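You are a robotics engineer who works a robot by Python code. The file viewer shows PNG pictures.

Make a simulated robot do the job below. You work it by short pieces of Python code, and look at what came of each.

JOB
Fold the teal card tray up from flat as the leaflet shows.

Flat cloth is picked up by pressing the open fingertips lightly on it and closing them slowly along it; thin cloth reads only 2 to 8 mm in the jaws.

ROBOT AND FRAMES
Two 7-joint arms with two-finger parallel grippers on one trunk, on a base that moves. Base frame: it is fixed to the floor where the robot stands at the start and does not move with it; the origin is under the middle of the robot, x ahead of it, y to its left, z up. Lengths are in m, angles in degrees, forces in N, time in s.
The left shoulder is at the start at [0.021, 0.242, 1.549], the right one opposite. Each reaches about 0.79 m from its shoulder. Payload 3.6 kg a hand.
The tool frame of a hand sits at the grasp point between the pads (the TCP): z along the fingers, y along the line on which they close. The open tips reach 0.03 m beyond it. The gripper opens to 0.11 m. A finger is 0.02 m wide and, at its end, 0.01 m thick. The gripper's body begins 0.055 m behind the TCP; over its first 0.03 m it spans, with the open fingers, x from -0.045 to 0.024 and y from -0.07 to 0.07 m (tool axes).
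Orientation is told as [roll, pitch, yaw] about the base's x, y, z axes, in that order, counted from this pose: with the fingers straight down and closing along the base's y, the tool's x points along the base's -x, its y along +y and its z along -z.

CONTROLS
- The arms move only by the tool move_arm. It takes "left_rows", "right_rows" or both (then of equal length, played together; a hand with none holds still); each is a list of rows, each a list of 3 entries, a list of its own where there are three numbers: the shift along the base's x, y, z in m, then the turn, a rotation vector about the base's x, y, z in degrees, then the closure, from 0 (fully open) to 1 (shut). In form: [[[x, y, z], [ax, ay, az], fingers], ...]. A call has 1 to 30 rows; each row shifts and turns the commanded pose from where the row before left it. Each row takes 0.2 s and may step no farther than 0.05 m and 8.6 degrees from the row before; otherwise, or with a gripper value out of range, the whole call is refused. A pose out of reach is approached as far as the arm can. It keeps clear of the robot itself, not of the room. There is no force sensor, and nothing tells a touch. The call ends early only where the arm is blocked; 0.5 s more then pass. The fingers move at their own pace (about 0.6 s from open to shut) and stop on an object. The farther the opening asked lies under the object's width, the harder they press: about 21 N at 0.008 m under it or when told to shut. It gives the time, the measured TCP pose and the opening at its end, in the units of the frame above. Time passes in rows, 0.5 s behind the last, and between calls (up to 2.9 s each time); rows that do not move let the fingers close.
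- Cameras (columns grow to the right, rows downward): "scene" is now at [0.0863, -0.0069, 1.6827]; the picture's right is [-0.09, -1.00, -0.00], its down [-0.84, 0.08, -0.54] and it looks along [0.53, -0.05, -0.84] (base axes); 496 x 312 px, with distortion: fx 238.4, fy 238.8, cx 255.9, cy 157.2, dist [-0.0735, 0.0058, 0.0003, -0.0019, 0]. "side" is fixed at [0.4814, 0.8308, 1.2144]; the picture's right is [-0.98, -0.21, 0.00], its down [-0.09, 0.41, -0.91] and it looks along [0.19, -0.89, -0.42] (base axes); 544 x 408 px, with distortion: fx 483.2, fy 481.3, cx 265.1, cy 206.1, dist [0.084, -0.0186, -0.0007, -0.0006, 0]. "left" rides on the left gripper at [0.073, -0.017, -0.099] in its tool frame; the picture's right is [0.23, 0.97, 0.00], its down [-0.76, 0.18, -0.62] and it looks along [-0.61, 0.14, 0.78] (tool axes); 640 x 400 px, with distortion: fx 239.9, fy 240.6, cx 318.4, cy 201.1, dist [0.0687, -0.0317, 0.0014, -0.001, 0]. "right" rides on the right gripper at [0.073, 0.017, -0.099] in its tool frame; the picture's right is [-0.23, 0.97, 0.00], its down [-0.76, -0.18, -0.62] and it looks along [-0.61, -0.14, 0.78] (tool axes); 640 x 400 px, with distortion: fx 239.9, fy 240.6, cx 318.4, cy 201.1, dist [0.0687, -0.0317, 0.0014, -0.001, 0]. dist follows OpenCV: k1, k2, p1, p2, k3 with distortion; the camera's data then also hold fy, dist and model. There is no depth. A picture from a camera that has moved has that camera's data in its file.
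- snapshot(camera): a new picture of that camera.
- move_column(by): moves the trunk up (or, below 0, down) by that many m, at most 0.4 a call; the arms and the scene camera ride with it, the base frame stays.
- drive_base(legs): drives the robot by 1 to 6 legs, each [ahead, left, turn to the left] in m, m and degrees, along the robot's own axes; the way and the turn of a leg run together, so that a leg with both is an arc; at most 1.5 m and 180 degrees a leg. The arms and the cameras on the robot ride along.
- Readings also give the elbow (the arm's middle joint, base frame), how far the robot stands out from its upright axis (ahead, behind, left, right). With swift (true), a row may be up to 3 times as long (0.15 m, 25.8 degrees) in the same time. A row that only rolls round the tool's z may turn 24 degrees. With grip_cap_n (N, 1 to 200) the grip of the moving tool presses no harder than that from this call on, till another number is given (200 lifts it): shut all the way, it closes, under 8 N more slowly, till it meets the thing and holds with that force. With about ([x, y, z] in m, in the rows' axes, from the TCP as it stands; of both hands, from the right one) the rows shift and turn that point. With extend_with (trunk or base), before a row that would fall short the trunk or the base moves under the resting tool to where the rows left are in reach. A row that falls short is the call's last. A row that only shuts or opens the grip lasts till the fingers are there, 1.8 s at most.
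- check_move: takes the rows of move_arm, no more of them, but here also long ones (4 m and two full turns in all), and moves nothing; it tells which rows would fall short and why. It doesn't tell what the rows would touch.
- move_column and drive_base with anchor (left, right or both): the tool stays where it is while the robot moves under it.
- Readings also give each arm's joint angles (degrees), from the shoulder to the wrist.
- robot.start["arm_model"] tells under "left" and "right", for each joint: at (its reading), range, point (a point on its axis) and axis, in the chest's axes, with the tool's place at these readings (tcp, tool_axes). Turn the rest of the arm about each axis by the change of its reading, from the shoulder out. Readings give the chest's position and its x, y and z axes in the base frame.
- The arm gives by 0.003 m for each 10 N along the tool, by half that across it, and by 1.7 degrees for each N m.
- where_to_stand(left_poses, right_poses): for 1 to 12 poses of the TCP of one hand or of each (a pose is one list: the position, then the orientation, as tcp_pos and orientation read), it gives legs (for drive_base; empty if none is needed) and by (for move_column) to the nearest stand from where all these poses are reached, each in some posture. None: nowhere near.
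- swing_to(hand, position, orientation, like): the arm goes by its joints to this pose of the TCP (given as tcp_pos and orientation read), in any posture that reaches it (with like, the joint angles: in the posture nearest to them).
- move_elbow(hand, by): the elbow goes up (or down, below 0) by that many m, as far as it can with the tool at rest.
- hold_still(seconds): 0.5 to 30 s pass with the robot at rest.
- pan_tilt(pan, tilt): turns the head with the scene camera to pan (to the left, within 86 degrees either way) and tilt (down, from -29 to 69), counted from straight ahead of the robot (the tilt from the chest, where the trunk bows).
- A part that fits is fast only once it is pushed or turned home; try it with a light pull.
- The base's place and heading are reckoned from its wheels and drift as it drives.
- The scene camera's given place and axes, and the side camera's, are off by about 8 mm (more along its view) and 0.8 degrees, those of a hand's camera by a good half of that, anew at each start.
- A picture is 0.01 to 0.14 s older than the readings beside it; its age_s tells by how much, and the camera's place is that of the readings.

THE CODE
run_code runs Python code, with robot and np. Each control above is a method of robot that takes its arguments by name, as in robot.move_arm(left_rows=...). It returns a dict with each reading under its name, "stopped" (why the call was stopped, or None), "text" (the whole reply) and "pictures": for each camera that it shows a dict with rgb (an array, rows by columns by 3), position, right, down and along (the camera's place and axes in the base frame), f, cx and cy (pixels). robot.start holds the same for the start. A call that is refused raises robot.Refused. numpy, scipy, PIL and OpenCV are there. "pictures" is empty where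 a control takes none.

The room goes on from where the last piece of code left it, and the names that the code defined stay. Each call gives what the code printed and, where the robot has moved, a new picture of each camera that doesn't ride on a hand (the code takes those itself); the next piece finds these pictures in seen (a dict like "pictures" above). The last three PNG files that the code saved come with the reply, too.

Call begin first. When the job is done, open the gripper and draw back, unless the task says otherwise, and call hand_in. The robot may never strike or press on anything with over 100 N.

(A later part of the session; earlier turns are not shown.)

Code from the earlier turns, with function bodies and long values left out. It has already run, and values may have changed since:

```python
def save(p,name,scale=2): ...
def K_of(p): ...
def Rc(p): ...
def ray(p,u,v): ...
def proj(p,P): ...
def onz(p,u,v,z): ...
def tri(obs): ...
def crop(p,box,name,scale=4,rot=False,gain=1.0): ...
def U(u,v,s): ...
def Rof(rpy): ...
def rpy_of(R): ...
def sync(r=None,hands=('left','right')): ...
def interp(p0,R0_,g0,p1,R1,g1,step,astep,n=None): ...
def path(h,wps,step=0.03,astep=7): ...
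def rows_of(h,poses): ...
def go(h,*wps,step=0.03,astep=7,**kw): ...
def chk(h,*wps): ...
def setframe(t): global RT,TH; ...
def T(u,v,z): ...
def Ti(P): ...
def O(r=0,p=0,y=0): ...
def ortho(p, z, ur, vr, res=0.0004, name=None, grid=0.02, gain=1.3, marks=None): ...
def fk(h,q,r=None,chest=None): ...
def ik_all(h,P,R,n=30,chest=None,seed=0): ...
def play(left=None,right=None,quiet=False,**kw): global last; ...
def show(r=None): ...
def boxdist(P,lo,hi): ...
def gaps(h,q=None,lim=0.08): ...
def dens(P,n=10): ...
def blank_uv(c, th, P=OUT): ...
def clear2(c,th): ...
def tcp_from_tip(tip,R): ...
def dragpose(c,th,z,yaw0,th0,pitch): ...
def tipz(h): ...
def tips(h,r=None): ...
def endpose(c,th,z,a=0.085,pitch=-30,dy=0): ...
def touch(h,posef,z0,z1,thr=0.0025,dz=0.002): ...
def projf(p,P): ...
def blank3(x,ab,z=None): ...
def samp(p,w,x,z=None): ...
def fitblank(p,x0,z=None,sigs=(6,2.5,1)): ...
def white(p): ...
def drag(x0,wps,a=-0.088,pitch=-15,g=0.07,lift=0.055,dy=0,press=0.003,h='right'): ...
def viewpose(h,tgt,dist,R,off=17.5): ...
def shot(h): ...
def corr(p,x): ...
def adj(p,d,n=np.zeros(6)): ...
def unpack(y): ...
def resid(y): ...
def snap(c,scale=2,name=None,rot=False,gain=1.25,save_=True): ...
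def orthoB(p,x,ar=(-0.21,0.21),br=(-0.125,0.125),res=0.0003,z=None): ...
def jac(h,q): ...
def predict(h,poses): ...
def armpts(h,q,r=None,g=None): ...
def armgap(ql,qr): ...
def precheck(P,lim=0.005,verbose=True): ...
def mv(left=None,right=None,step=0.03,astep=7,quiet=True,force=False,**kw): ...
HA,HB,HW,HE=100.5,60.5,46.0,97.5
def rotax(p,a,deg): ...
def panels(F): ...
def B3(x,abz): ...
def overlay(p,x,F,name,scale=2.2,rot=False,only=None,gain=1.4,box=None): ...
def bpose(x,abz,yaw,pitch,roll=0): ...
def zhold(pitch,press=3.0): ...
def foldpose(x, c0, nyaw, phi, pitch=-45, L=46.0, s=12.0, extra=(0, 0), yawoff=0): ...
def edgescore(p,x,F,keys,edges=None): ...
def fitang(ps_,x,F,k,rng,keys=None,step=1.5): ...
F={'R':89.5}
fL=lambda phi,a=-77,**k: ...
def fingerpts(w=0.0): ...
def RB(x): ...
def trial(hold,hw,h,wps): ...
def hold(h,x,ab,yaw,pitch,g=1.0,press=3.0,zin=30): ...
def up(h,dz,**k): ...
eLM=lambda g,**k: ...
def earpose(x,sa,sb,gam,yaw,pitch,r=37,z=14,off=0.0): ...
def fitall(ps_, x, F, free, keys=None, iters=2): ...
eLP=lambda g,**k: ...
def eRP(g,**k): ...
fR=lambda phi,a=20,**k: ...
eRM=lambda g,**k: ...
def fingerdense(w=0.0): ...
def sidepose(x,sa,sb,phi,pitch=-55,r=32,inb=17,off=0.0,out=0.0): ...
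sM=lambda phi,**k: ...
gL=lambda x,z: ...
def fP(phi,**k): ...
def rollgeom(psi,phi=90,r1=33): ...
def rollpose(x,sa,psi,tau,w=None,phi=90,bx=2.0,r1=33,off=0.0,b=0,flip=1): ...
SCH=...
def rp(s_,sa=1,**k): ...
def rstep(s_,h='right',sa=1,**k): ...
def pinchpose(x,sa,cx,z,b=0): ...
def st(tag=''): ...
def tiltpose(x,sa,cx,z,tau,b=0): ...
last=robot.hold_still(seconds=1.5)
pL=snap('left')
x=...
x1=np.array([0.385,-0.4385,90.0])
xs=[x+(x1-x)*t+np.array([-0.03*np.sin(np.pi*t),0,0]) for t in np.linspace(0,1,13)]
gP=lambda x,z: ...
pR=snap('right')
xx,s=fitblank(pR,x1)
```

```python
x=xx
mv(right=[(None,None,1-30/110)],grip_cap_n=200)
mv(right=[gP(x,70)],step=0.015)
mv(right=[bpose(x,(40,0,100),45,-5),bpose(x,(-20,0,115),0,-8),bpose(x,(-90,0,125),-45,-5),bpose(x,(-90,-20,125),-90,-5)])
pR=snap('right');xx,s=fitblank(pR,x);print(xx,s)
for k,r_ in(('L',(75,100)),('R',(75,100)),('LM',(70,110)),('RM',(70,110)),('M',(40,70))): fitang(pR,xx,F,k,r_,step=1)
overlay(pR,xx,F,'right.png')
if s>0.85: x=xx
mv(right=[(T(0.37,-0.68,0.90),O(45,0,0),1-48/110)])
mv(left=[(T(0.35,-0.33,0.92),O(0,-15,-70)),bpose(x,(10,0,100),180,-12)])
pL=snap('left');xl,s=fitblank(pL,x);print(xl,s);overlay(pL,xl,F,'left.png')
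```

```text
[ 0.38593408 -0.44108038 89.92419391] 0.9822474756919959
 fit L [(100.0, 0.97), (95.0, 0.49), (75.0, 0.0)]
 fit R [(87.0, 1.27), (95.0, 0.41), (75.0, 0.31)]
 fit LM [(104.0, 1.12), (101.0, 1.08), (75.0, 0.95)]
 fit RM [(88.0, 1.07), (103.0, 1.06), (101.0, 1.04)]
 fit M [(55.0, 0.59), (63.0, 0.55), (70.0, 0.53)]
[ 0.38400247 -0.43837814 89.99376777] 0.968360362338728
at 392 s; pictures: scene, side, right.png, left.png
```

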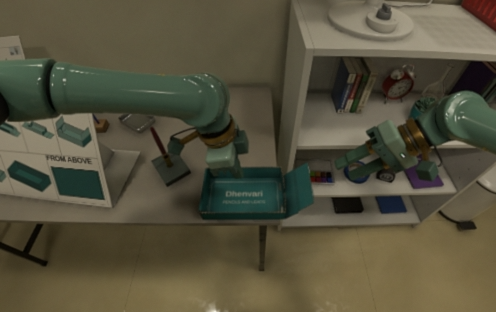

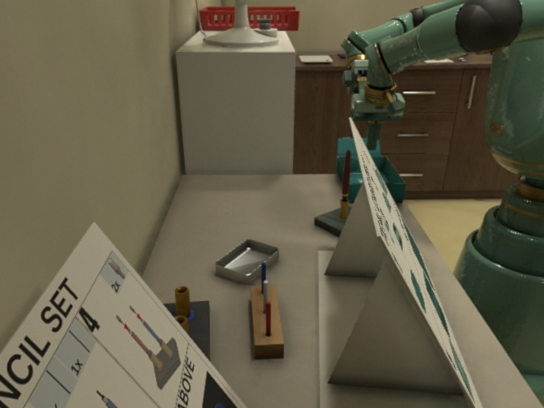

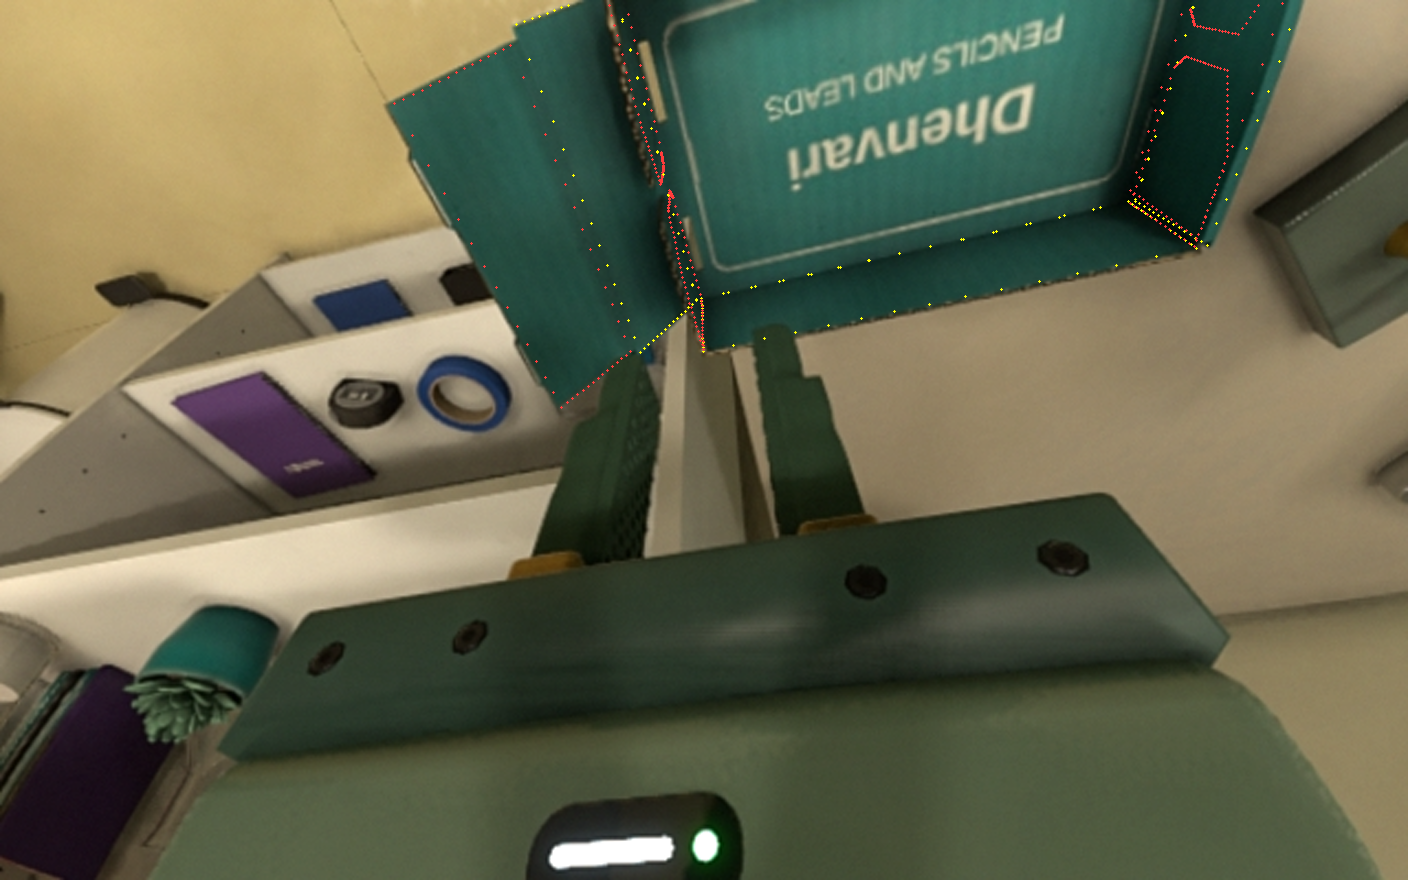

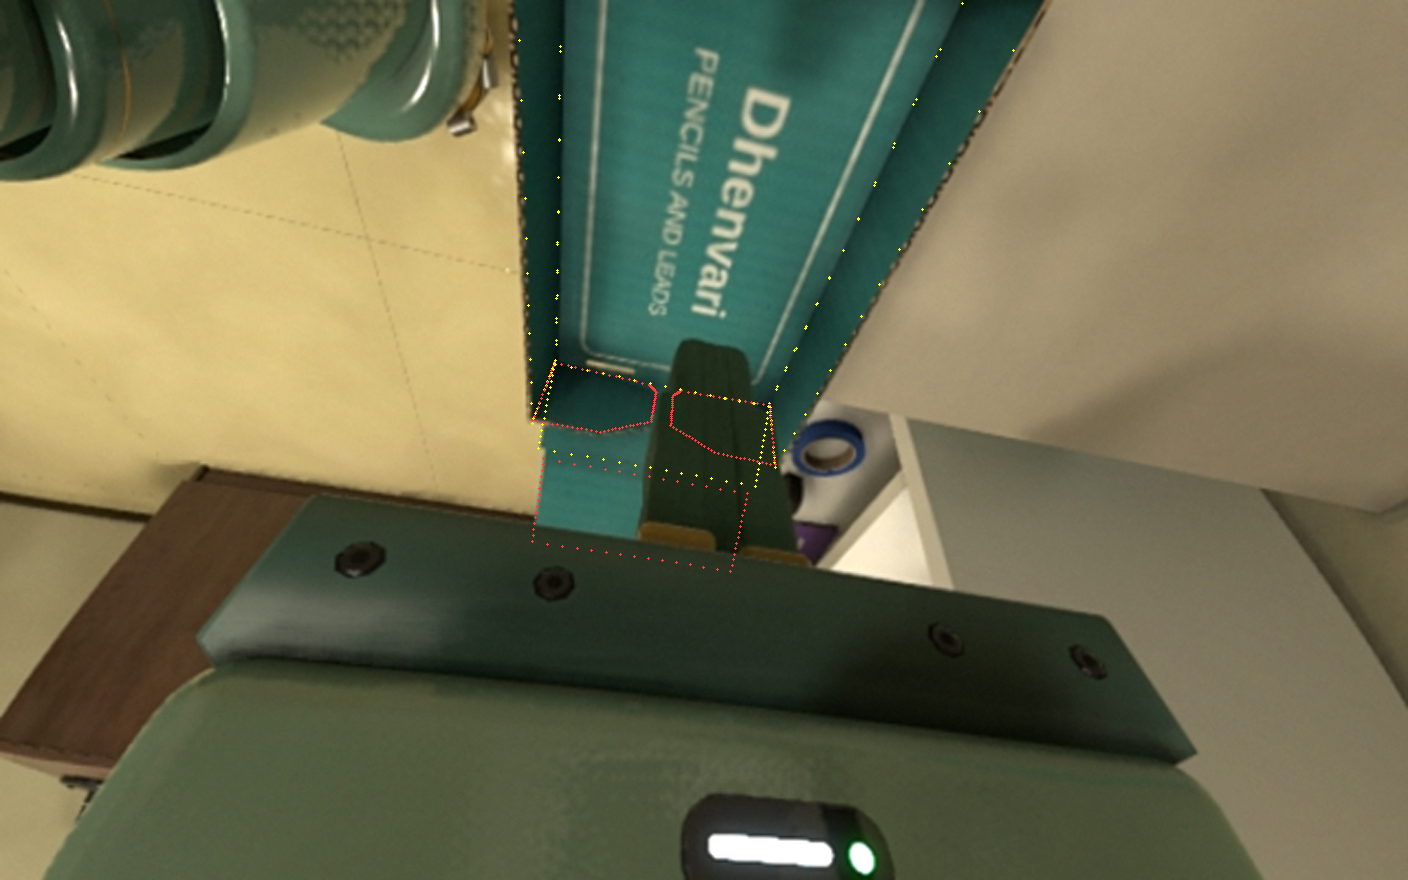

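```python
x=np.array([0.385,-0.4392,90.0]);F.update(LM=87,RM=87,M=55,R=88,L=89)
hold('left',x,(50,0),180,-12,press=3.0)
comp=np.array([0.001,0.0015,0.001])
mv(right=[rp((0,60,48,45),sa=-1,off=25)])
mv(right=[rp((0,60,48,48),sa=-1,off=8),rp((0,60,48,48),sa=-1)],step=0.012)
mv(right=[rp(s_,sa=-1) for s_ in SCH[1:7]],step=0.008,quiet=False)
pR=snap('right');overlay(pR,x,{**F,'M':90,'Mi':30},'a.png')
mv(right=[rp(s_,sa=-1) for s_ in SCH[7:10]],step=0.006,astep=4,quiet=False)
pR=snap('right');overlay(pR,x,{**F,'M':90,'Mi':75},'right.png')
```

```text
left hold press mm 2.4
t 400.4 stopped: None
  left uvz [ 0.3826 -0.3838  0.7727] rpy [  0.  -11.8 -90.3] w 0.0 err mm [-2.4 -0.8  2.4] j [86, 29, -111, 95, 96, -63, -4]
  right uvz [ 0.3873 -0.5608  0.8173] rpy [56.7  0.   0.1] w 0.0483 err mm [ 1.3 -0.5 -0.9] j [57, 43, -75, 92, 126, -49, 31]
t 402.1 stopped: None
  left uvz [ 0.3827 -0.3838  0.7726] rpy [ -0.1 -11.7 -90.2] w 0.0 err mm [-2.3 -0.9  2.3] j [86, 29, -111, 95, 96, -63, -4]
  right uvz [ 0.3869 -0.5425  0.8085] rpy [40.5  0.  -0.1] w 0.0484 err mm [ 0.9 -1.5 -0.5] j [70, 39, -89, 96, 106, -49, 58]
at 402 s; pictures: scene, side, a.png, right.png
```

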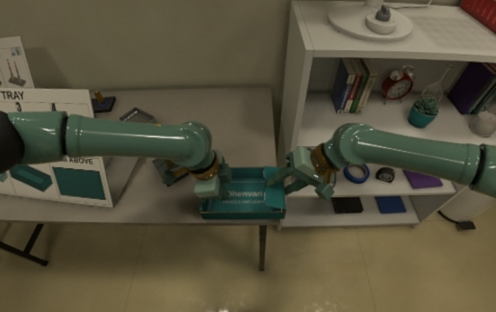

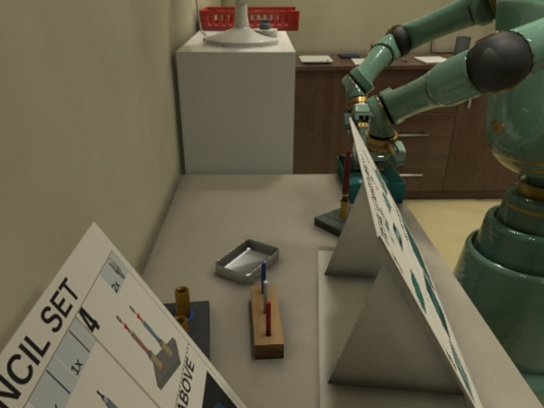

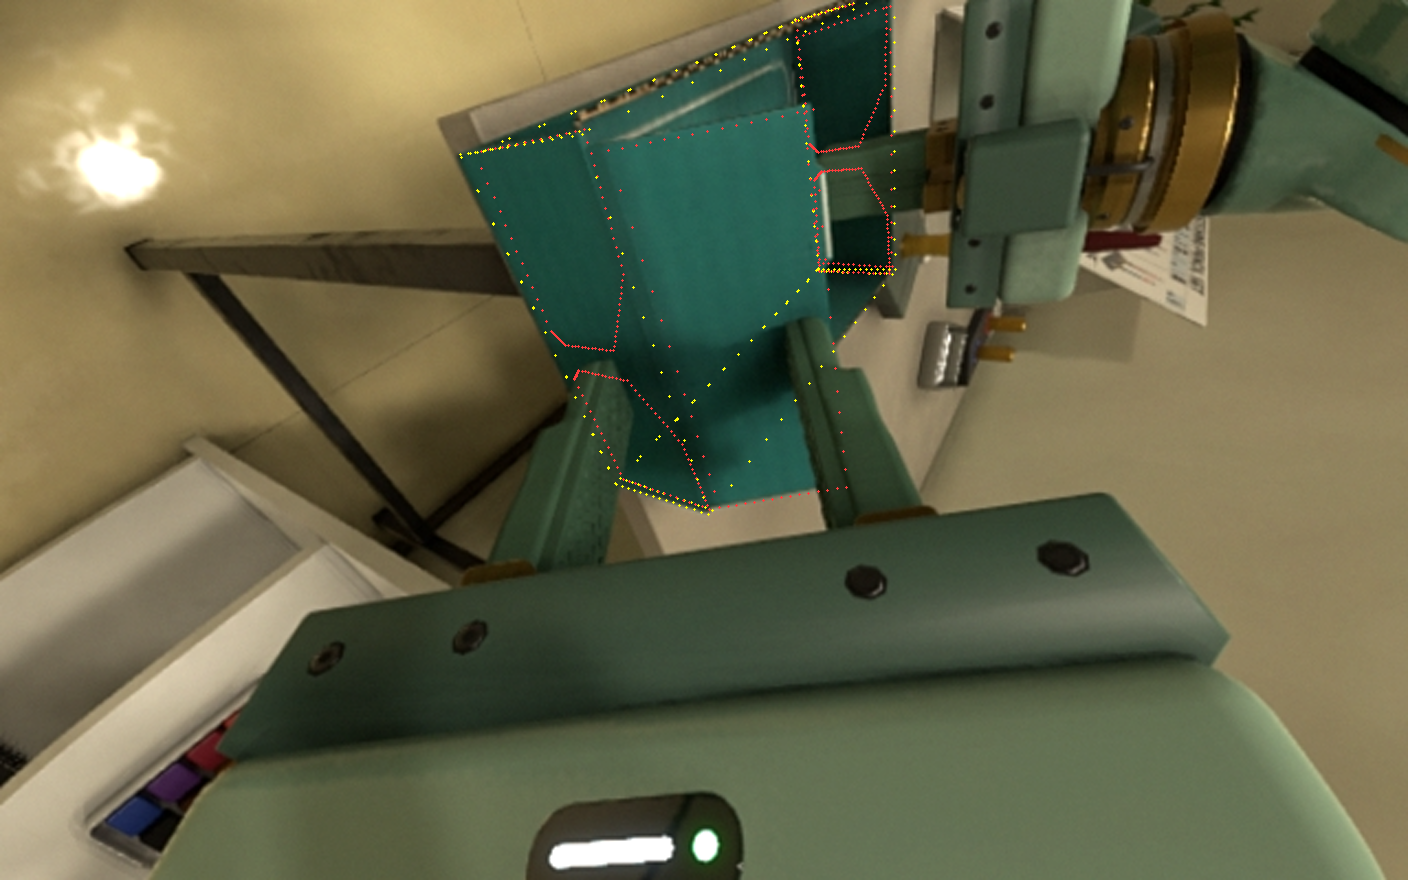

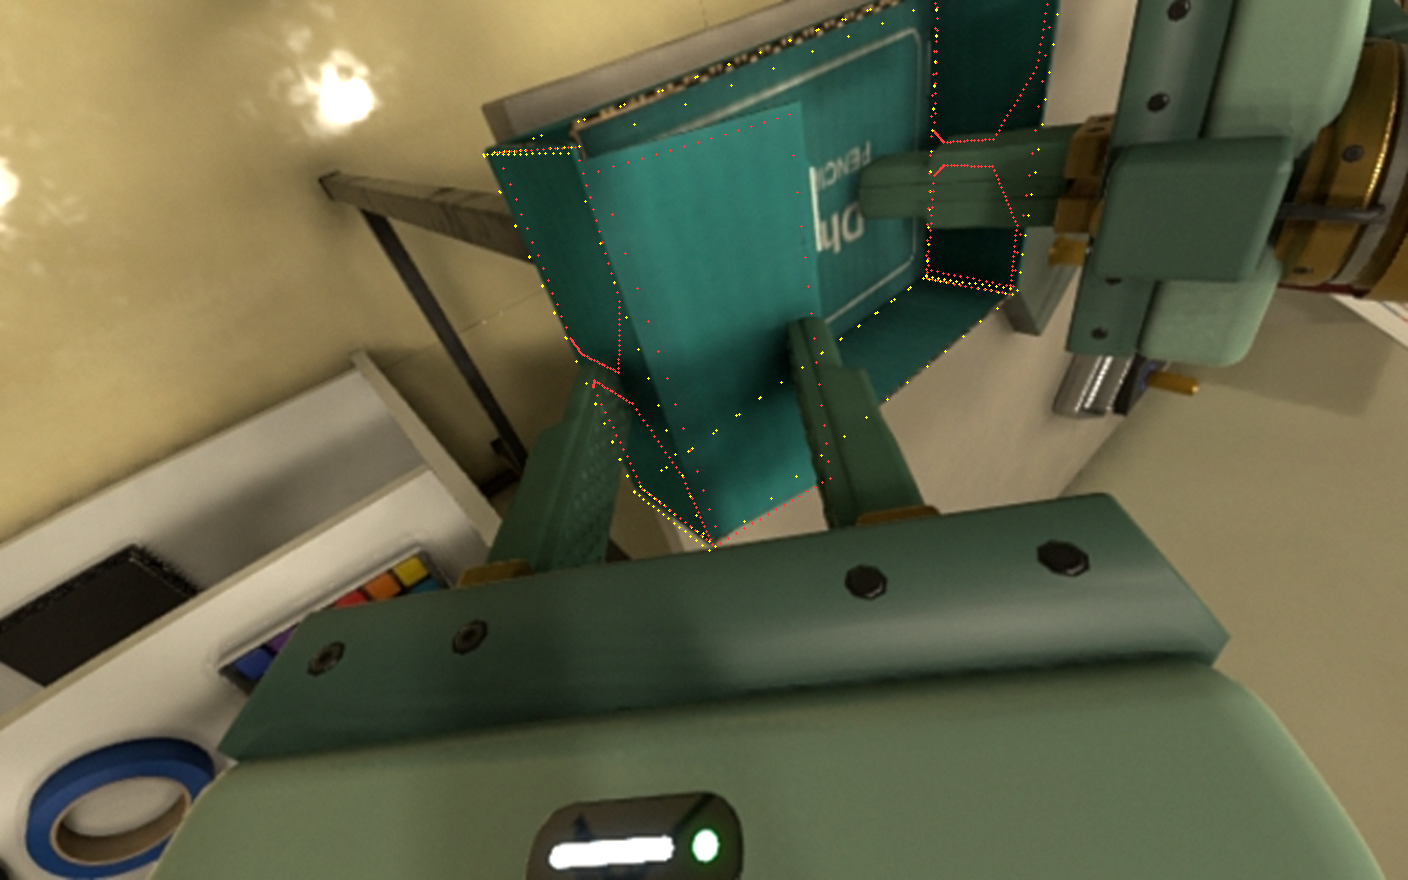

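```python
comp=np.array([0.0,0.001,0.001])
for s_ in SCH[10:15]: rstep(s_,sa=-1)
pR=snap('right');overlay(pR,x,{**F,'M':90,'Mi':144},'a.png')
comp=np.array([0.0,0.0003,0.0005])
for s_ in SCH[15:17]: rstep(s_,sa=-1)
pR=snap('right');crop(pR,(200,20,480,280),'right.png',4,gain=1.5)
```

```text
(90, 35, 48, 90) w 0.0483 want 0.048 err [-0.6 -0.7 -1.1] hold err [-2.4 -0.7  2.3]
(105, 26, None, 90) w 0.044 want 0.0428 err [0.8 0.2 0. ] hold err [-2.3 -0.8  2.4]
(120, 16, None, 90) w 0.0382 want 0.0372 err [-0.7 -0.  -1.2] hold err [-2.3 -0.8  2.4]
(132, 8, None, 90) w 0.0335 want 0.0325 err [ 0.8 -0.  -0.7] hold err [-2.3 -0.8  2.4]
(144, 2, None, 90) w 0.0272 want 0.0274 err [ 0.9 -0.5 -0.1] hold err [-2.2 -0.8  2.4]
(156, 0, None, 90) w 0.021 want 0.0216 err [ 0.4 -0.4  0. ] hold err [-2.3 -0.8  2.3]
(166, 0, None, 90) w 0.017 want 0.0163 err [-0.9  0.9  2.4] hold err [-2.3 -0.6  2.4]
at 410 s; pictures: scene, side, a.png, right.png
```

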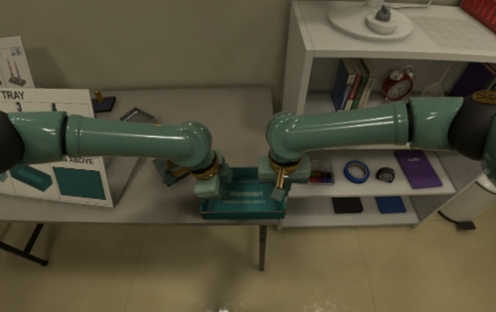

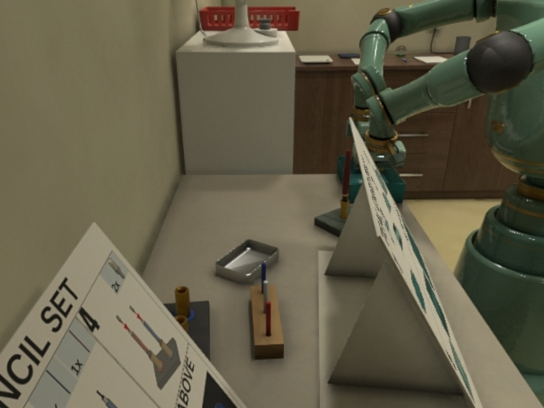

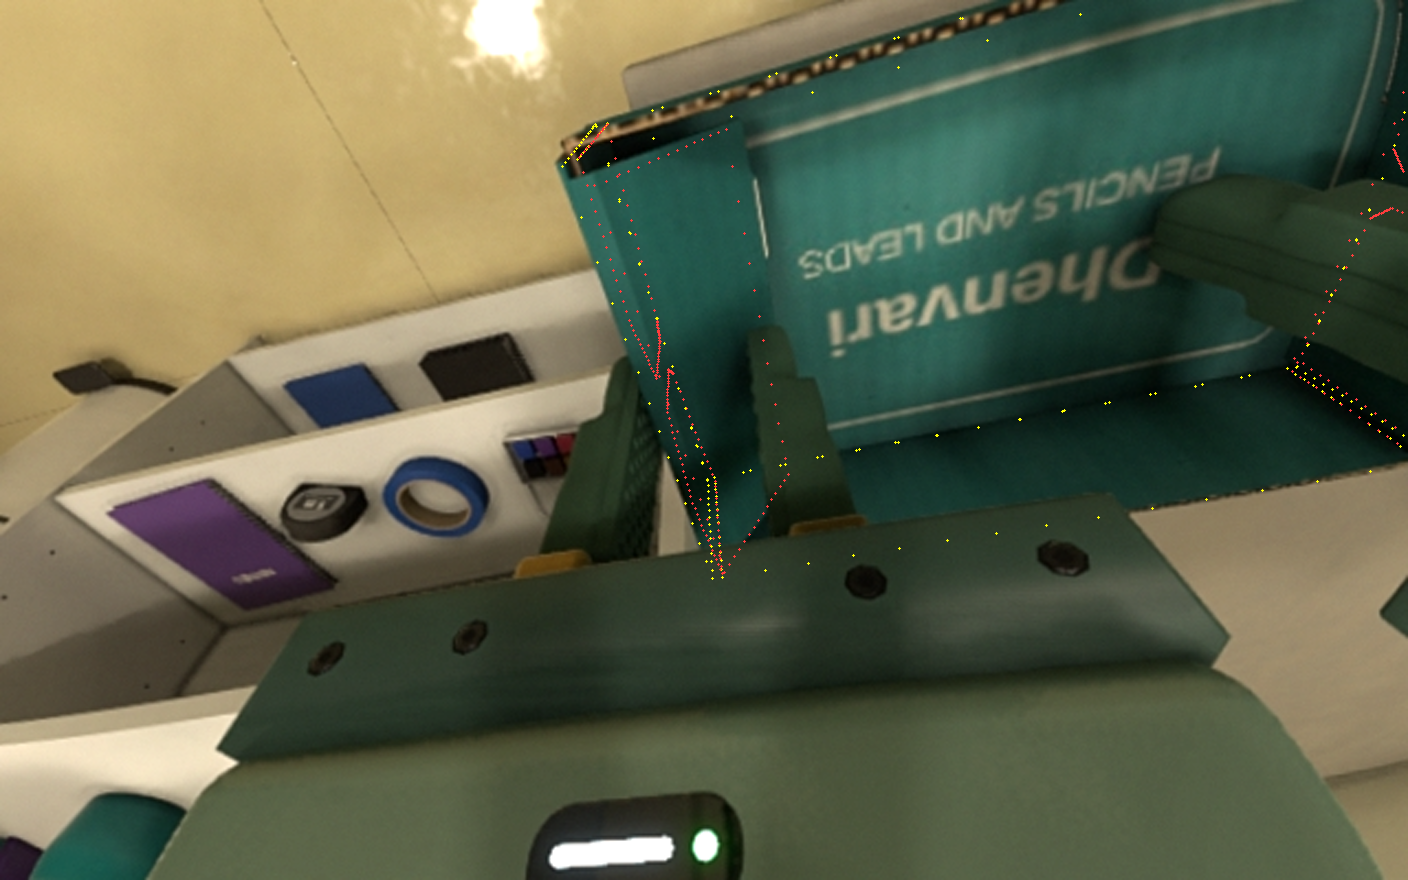

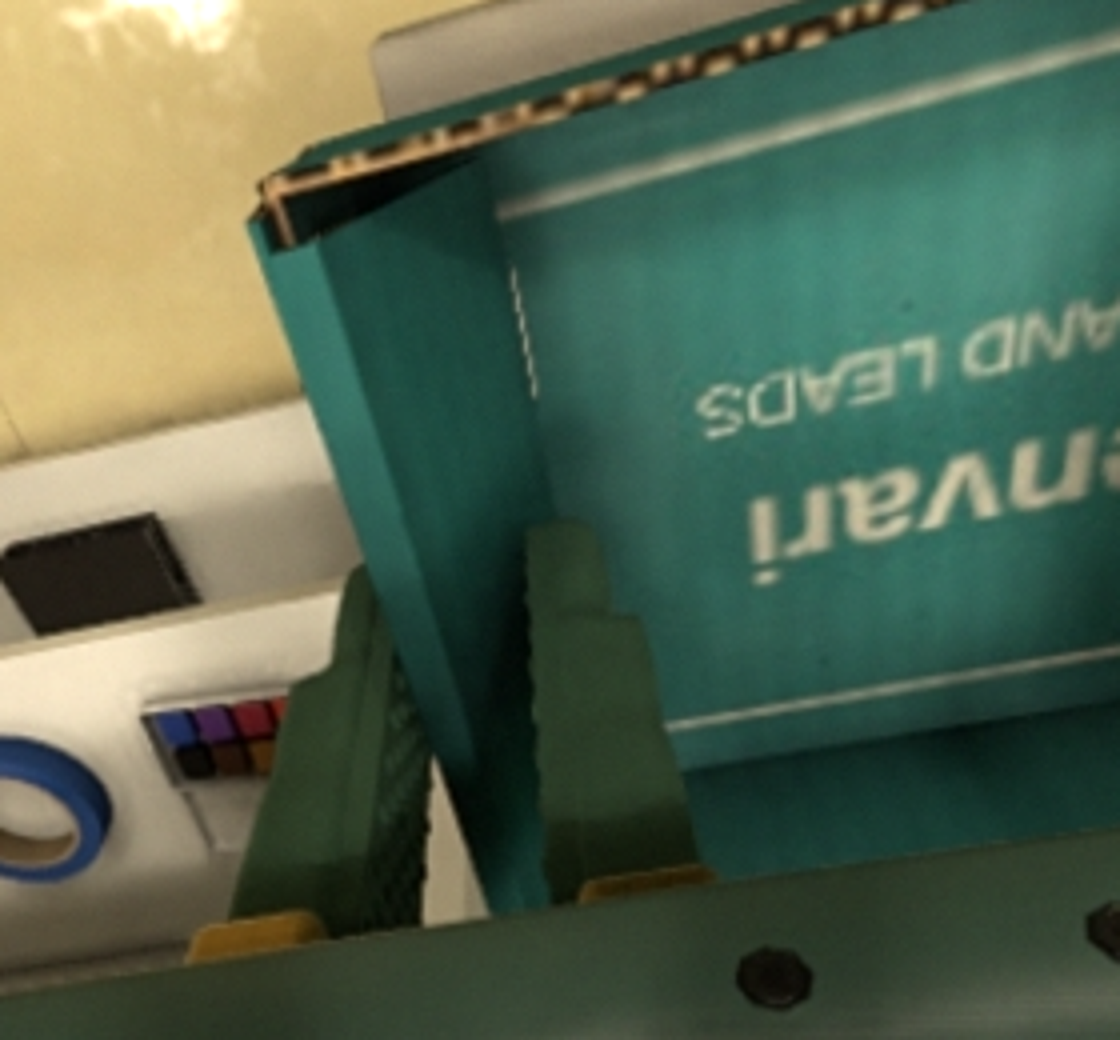

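```python
play(right=path('right',[tiltpose(x,-1,-5.5,18,0)],0.004,2),quiet=True);st('ease')
play(right=path('right',[(None,None,1.0)]),quiet=True);st('shut')
for cx,tau in((-4.5,2),(-3.5,4)):
    play(right=path('right',[(*tiltpose(x,-1,cx,18,tau),1.0)],0.004,2),quiet=True);st(tau)
    if last['right_grip_width']<0.0095: break
pR=snap('right');crop(pR,(200,20,480,280),'right.png',4,gain=1.5)
```

```text
ease w 0.017 err [-0.2  2.4 -1.2] roll 0.1 hold err [-2.2 -1.   2.4]
shut w 0.0137 err [ 0.3 -0.9 -0.8] roll 0.3 hold err [-2.2 -1.1  2.4]
2 w 0.0112 err [ 0.3 -0.1  0.6] roll 2.1 hold err [-2.1 -1.   2.4]
4 w 0.0092 err [-0.3 -0.9 -0.3] roll 3.6 hold err [-2.1 -1.   2.4]
at 413 s; pictures: scene, side, right.png
```

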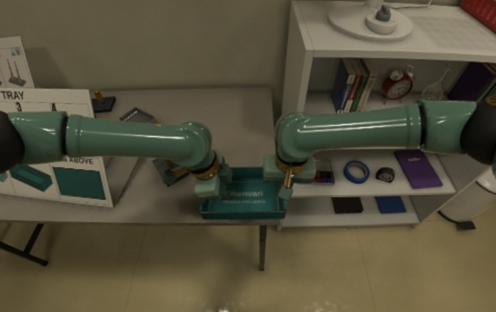

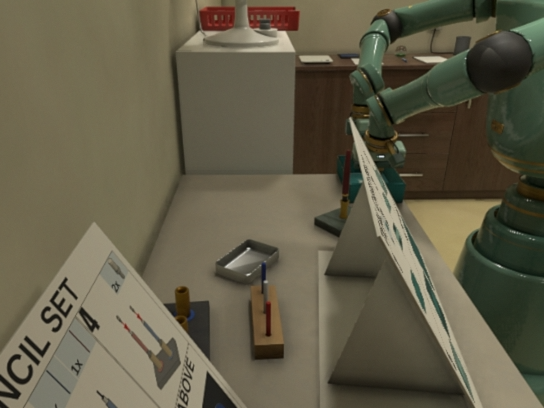

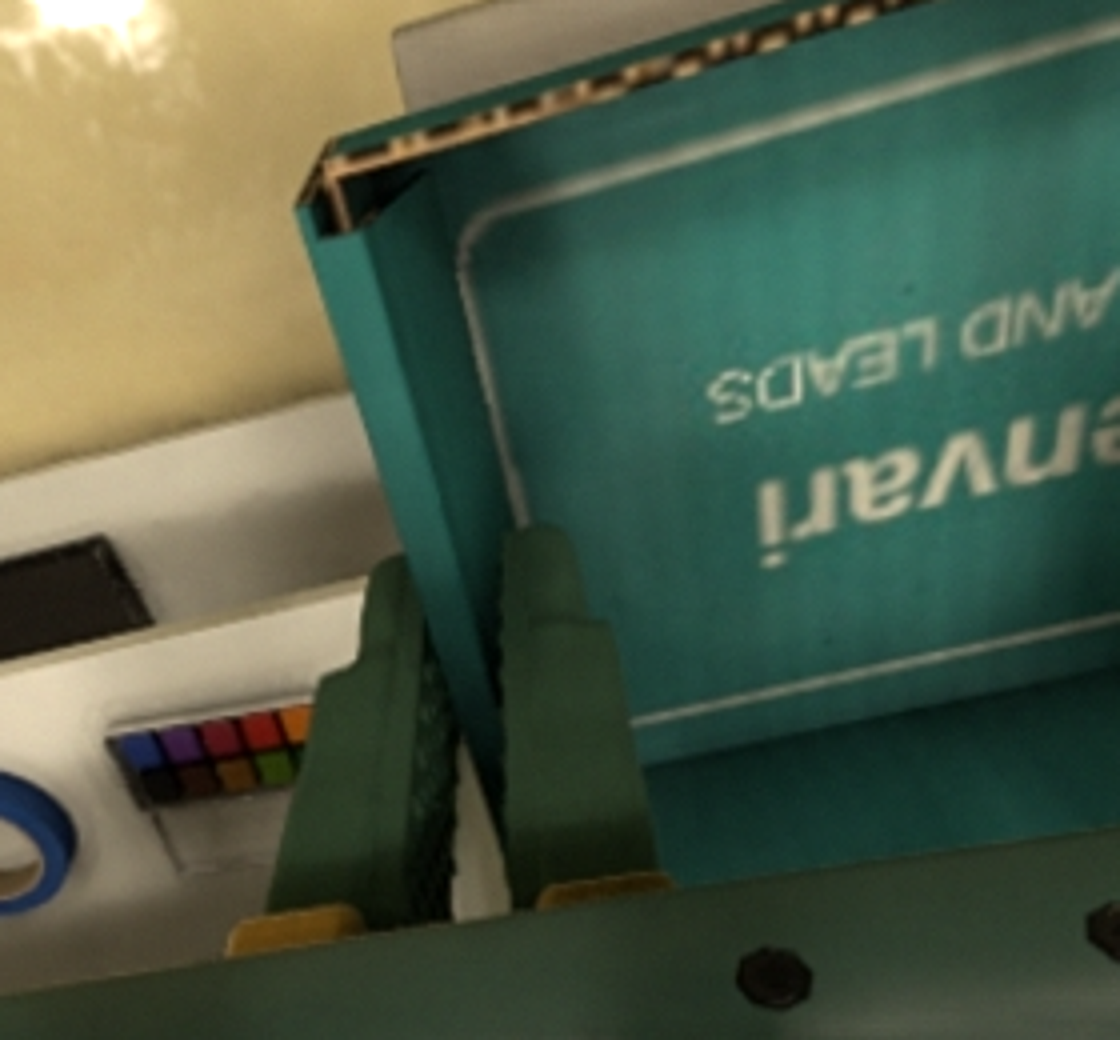

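```python
play(right=path('right',[(None,None,1-15/110)]),quiet=True);st('open')
play(right=path('right',[tiltpose(x,-1,-3.5,17,-3),tiltpose(x,-1,-3.5,8,-3)],0.004,3),quiet=True);st('low')
play(right=path('right',[(None,None,1.0)]),quiet=True);st('shut')
for cx,tau in((-2,-3),(-0.7,-2),(-0.7,0)):
    play(right=path('right',[(*tiltpose(x,-1,cx,8,tau),1.0)],0.004,2),quiet=True);st((cx,tau))
pR=snap('right');crop(pR,(200,20,480,280),'a.png',4,gain=1.5)
play(right=path('right',[tiltpose(x,-1,-2,8.5,0)],0.004,2),quiet=True);st('centre')
play(right=path('right',[(None,None,1-30/110)]),quiet=True);st('open')
pR=snap('right');crop(pR,(200,20,480,280),'right.png',4,gain=1.5)
```

```text
open w 0.0153 err [-0.  -0.9 -0.8] roll 3.6 hold err [-2.1 -0.9  2.4]
low w 0.0157 err [0.2 0.1 1.1] roll -3.2 hold err [-2.2 -0.9  2.4]
shut w 0.0066 err [ 0.4 -3.3  0.2] roll -2.6 hold err [-2.1 -0.7  2.1]
(-2, -3) w 0.0064 err [ 0.5 -1.8  0.2] roll -2.3 hold err [-2.1 -0.7  2.1]
(-0.7, -2) w 0.0062 err [ 0.3 -0.1  0.2] roll -1.6 hold err [-2.1 -0.7  2.1]
(-0.7, 0) w 0.0062 err [-0.9  1.  -0.5] roll -0.2 hold err [-2.2 -0.8  2.1]
centre w 0.0062 err [-1.1 -0.3 -1. ] roll -0.2 hold err [-2.2 -0.9  2.1]
open w 0.0299 err [-1.2 -0.4 -1.2] roll -0.3 hold err [-2.2 -0.9  2.1]
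at 419 s; pictures: scene, side, a.png, right.png
```

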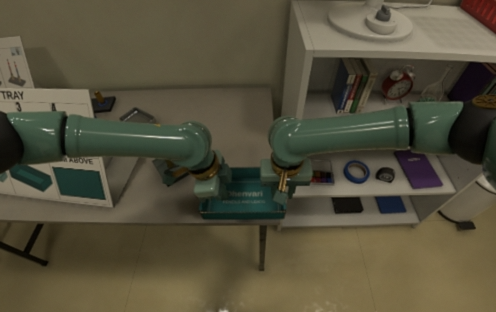

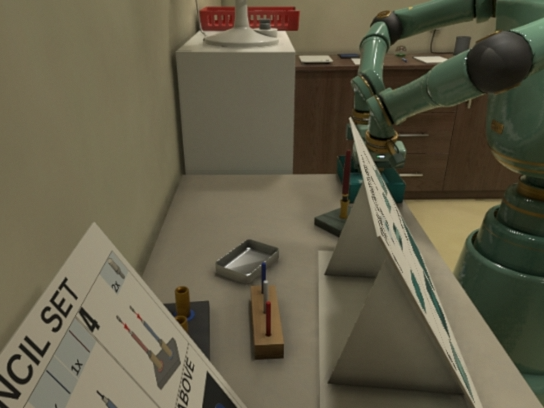

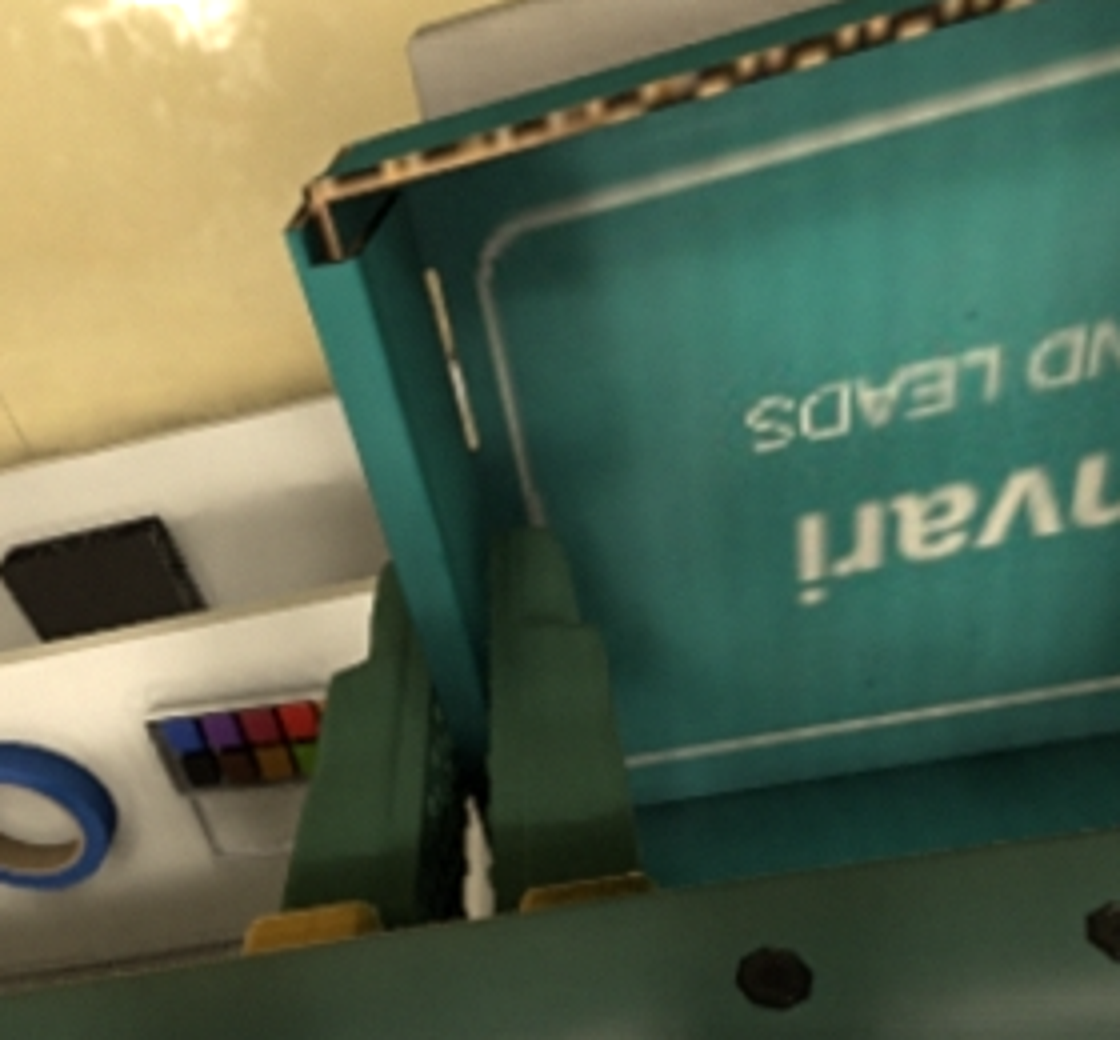

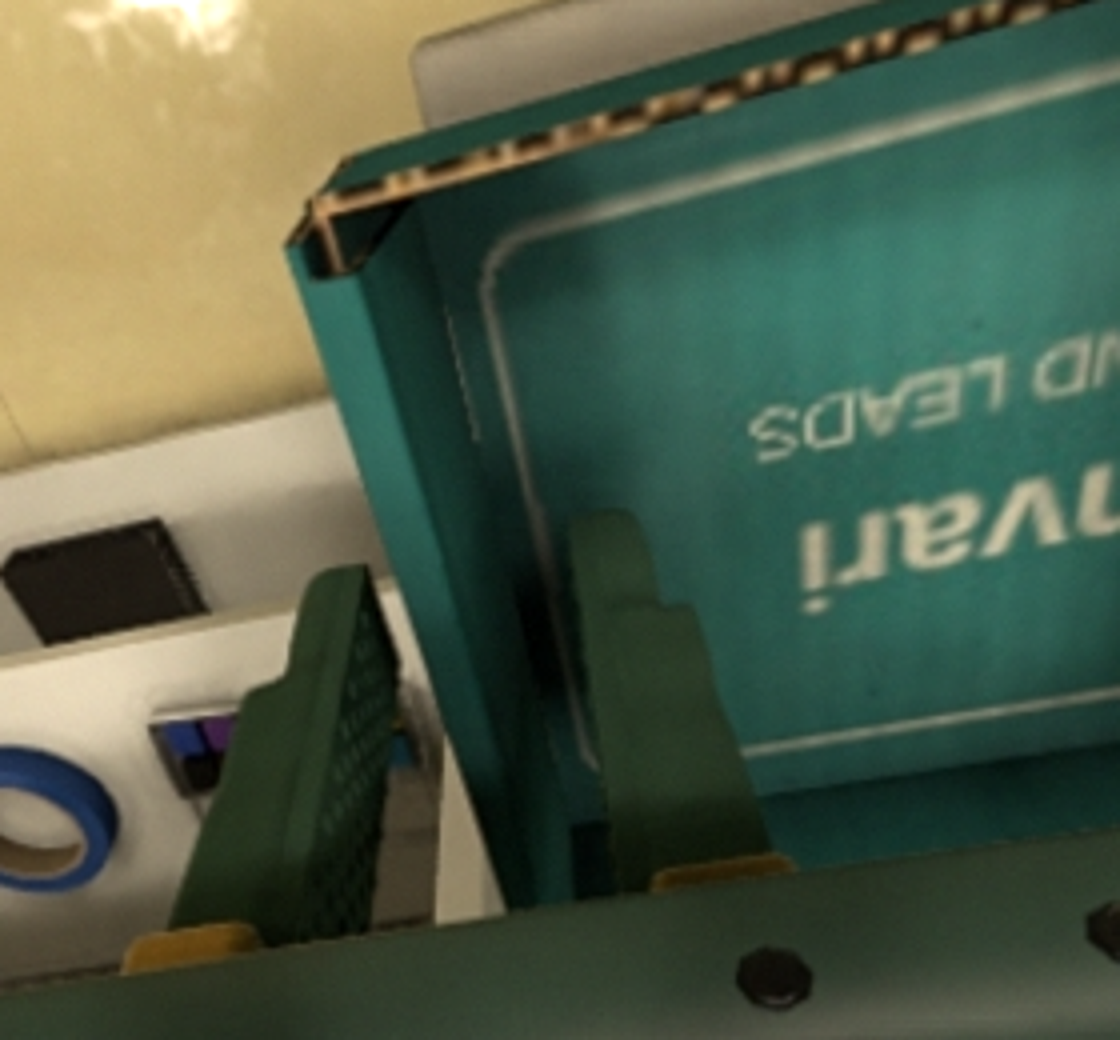

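```python
F.update(M=90,Mi=180,LM=90,RM=90)
mv(right=[tiltpose(x,-1,-2,70,0)],step=0.015)
mv(right=[(T(0.37,-0.66,0.85),O(0,-40,70),0.0)])
pv=lambda ex,pitch:foldpose(x,(-HA,0),180,-90,pitch=pitch,L=0,s=0,extra=ex)
mv(right=[pv((60,-20),-72),pv((18,-38),-72)],quiet=False);print(gaps('right'))
pR=snap('right');crop(pR,(200,90,460,250),'right.png',6,rot=True,gain=2.4)
```

```text
precheck {'arms': (0.028, 'body', 'body')}
t 424.8 stopped: None
  left uvz [ 0.3828 -0.3838  0.7724] rpy [  0.1 -11.8 -90.1] w 0.0 err mm [-2.2 -0.9  2.1] j [86, 29, -111, 95, 96, -63, -4]
  right uvz [ 0.3837 -0.5864  0.7026] rpy [ -0.1 -71.7  89.9] w 0.1101 err mm [-1.3  2.  -0.9] j [38, 27, -55, 55, 150, -73, -94]
{}
at 425 s; pictures: scene, side, right.png
```

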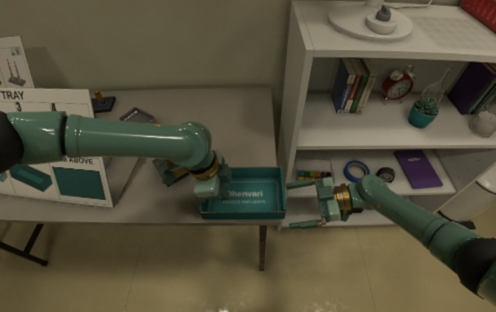

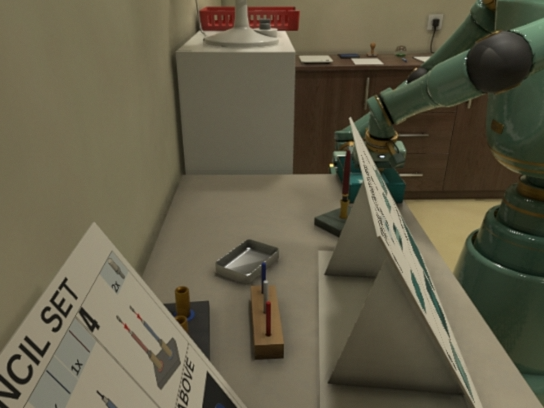

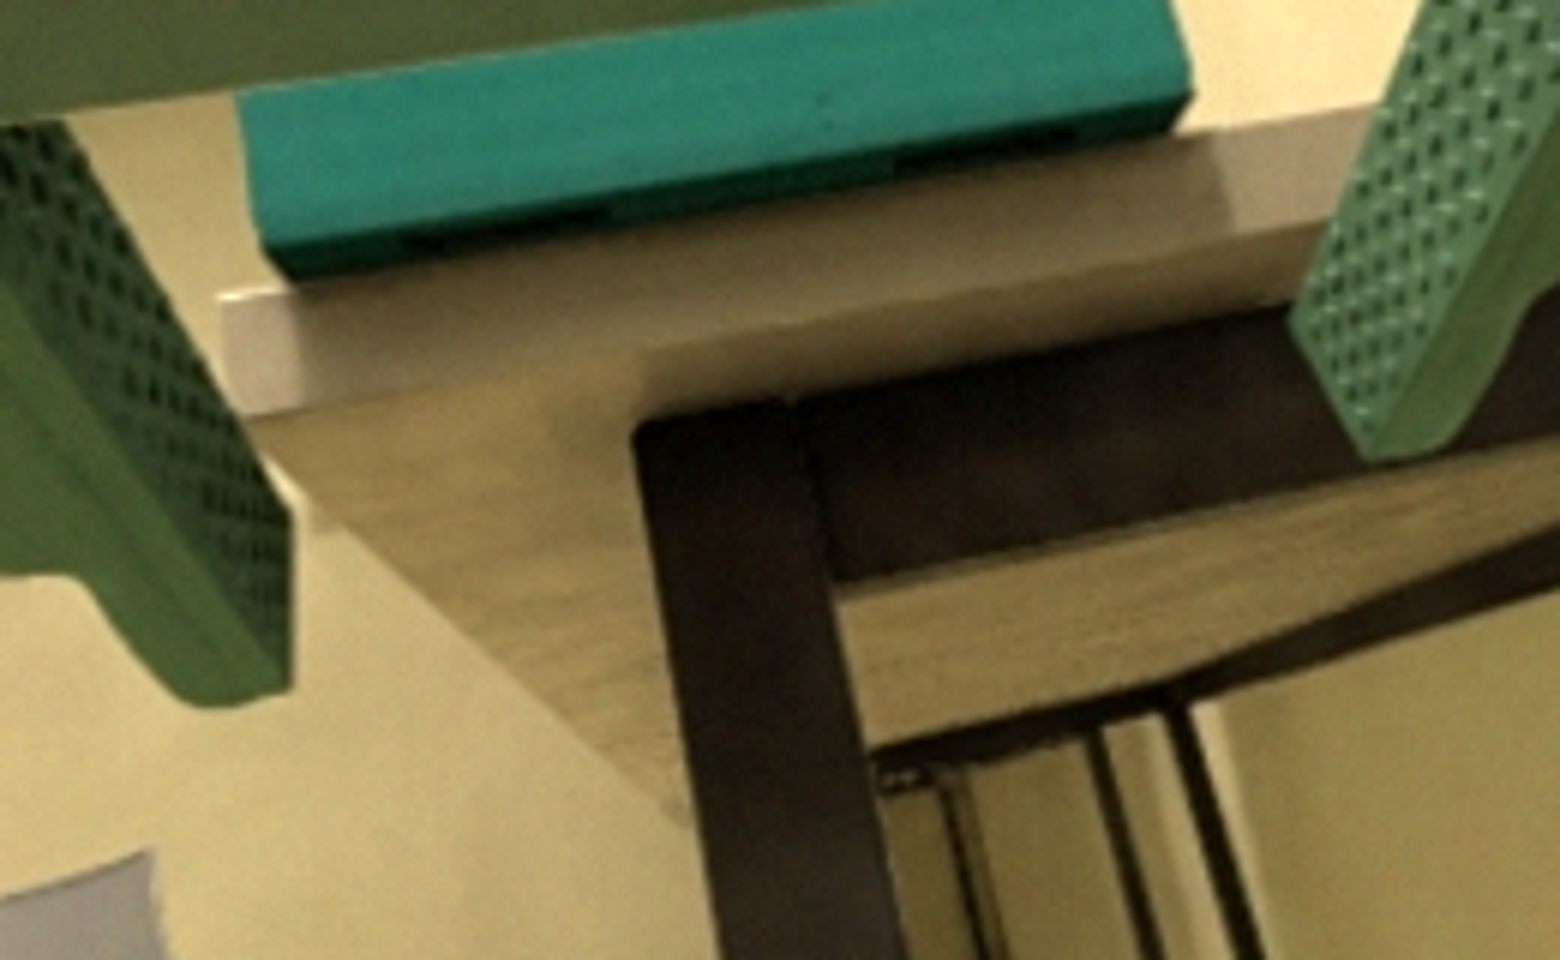

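```python
mv(right=[pv((70,-20),-72),(T(0.36,-0.68,0.86),O(0,-35,70))])
up('left',0.025,step=0.008);mv(left=[bpose(x,(40,0,90),180,-12)],step=0.02)
mv(left=[(*bpose(x,(-70,0,75),180,-5),0.0)])
pL=snap('left');xl,s=fitblank(pL,x);print(xl,s);crop(pL,(130,0,530,250),'left.png',3.5,gain=1.6)
for k in('L','R'): fitang(pL,xl,F,k,(78,100),step=1)
mv(left=[(T(0.36,-0.36,0.92),O(0,-15,-70)),(T(0.30,-0.20,0.97),O(0,-20,-40),1.0)])
mv(right=[bpose(x,(-60,0,110),0,-10),bpose(x,(70,0,75),0,-5)])
pR=snap('right');xr,s=fitblank(pR,x);print(xr,s);crop(pR,(110,0,510,250),'right.png',3.5,gain=1.6)
for k in('L','R'): fitang(pR,xr,F,k,(78,100),step=1)
```

```text
[ 0.38448218 -0.43980789 90.04625174] 0.9904553771377541
 fit L [(88.0, 1.34), (86.0, 1.31), (99.0, 0.68)]
 fit R [(85.0, 1.38), (78.0, 0.57), (99.0, 0.31)]
[ 0.38256678 -0.43756073 89.9801539 ] 0.9777571195590756
 fit L [(86.0, 1.25), (88.0, 1.2), (82.0, 0.61)]
 fit R [(85.0, 1.28), (88.0, 1.2), (78.0, 0.27)]
at 436 s; pictures: scene, side, left.png, right.png
```

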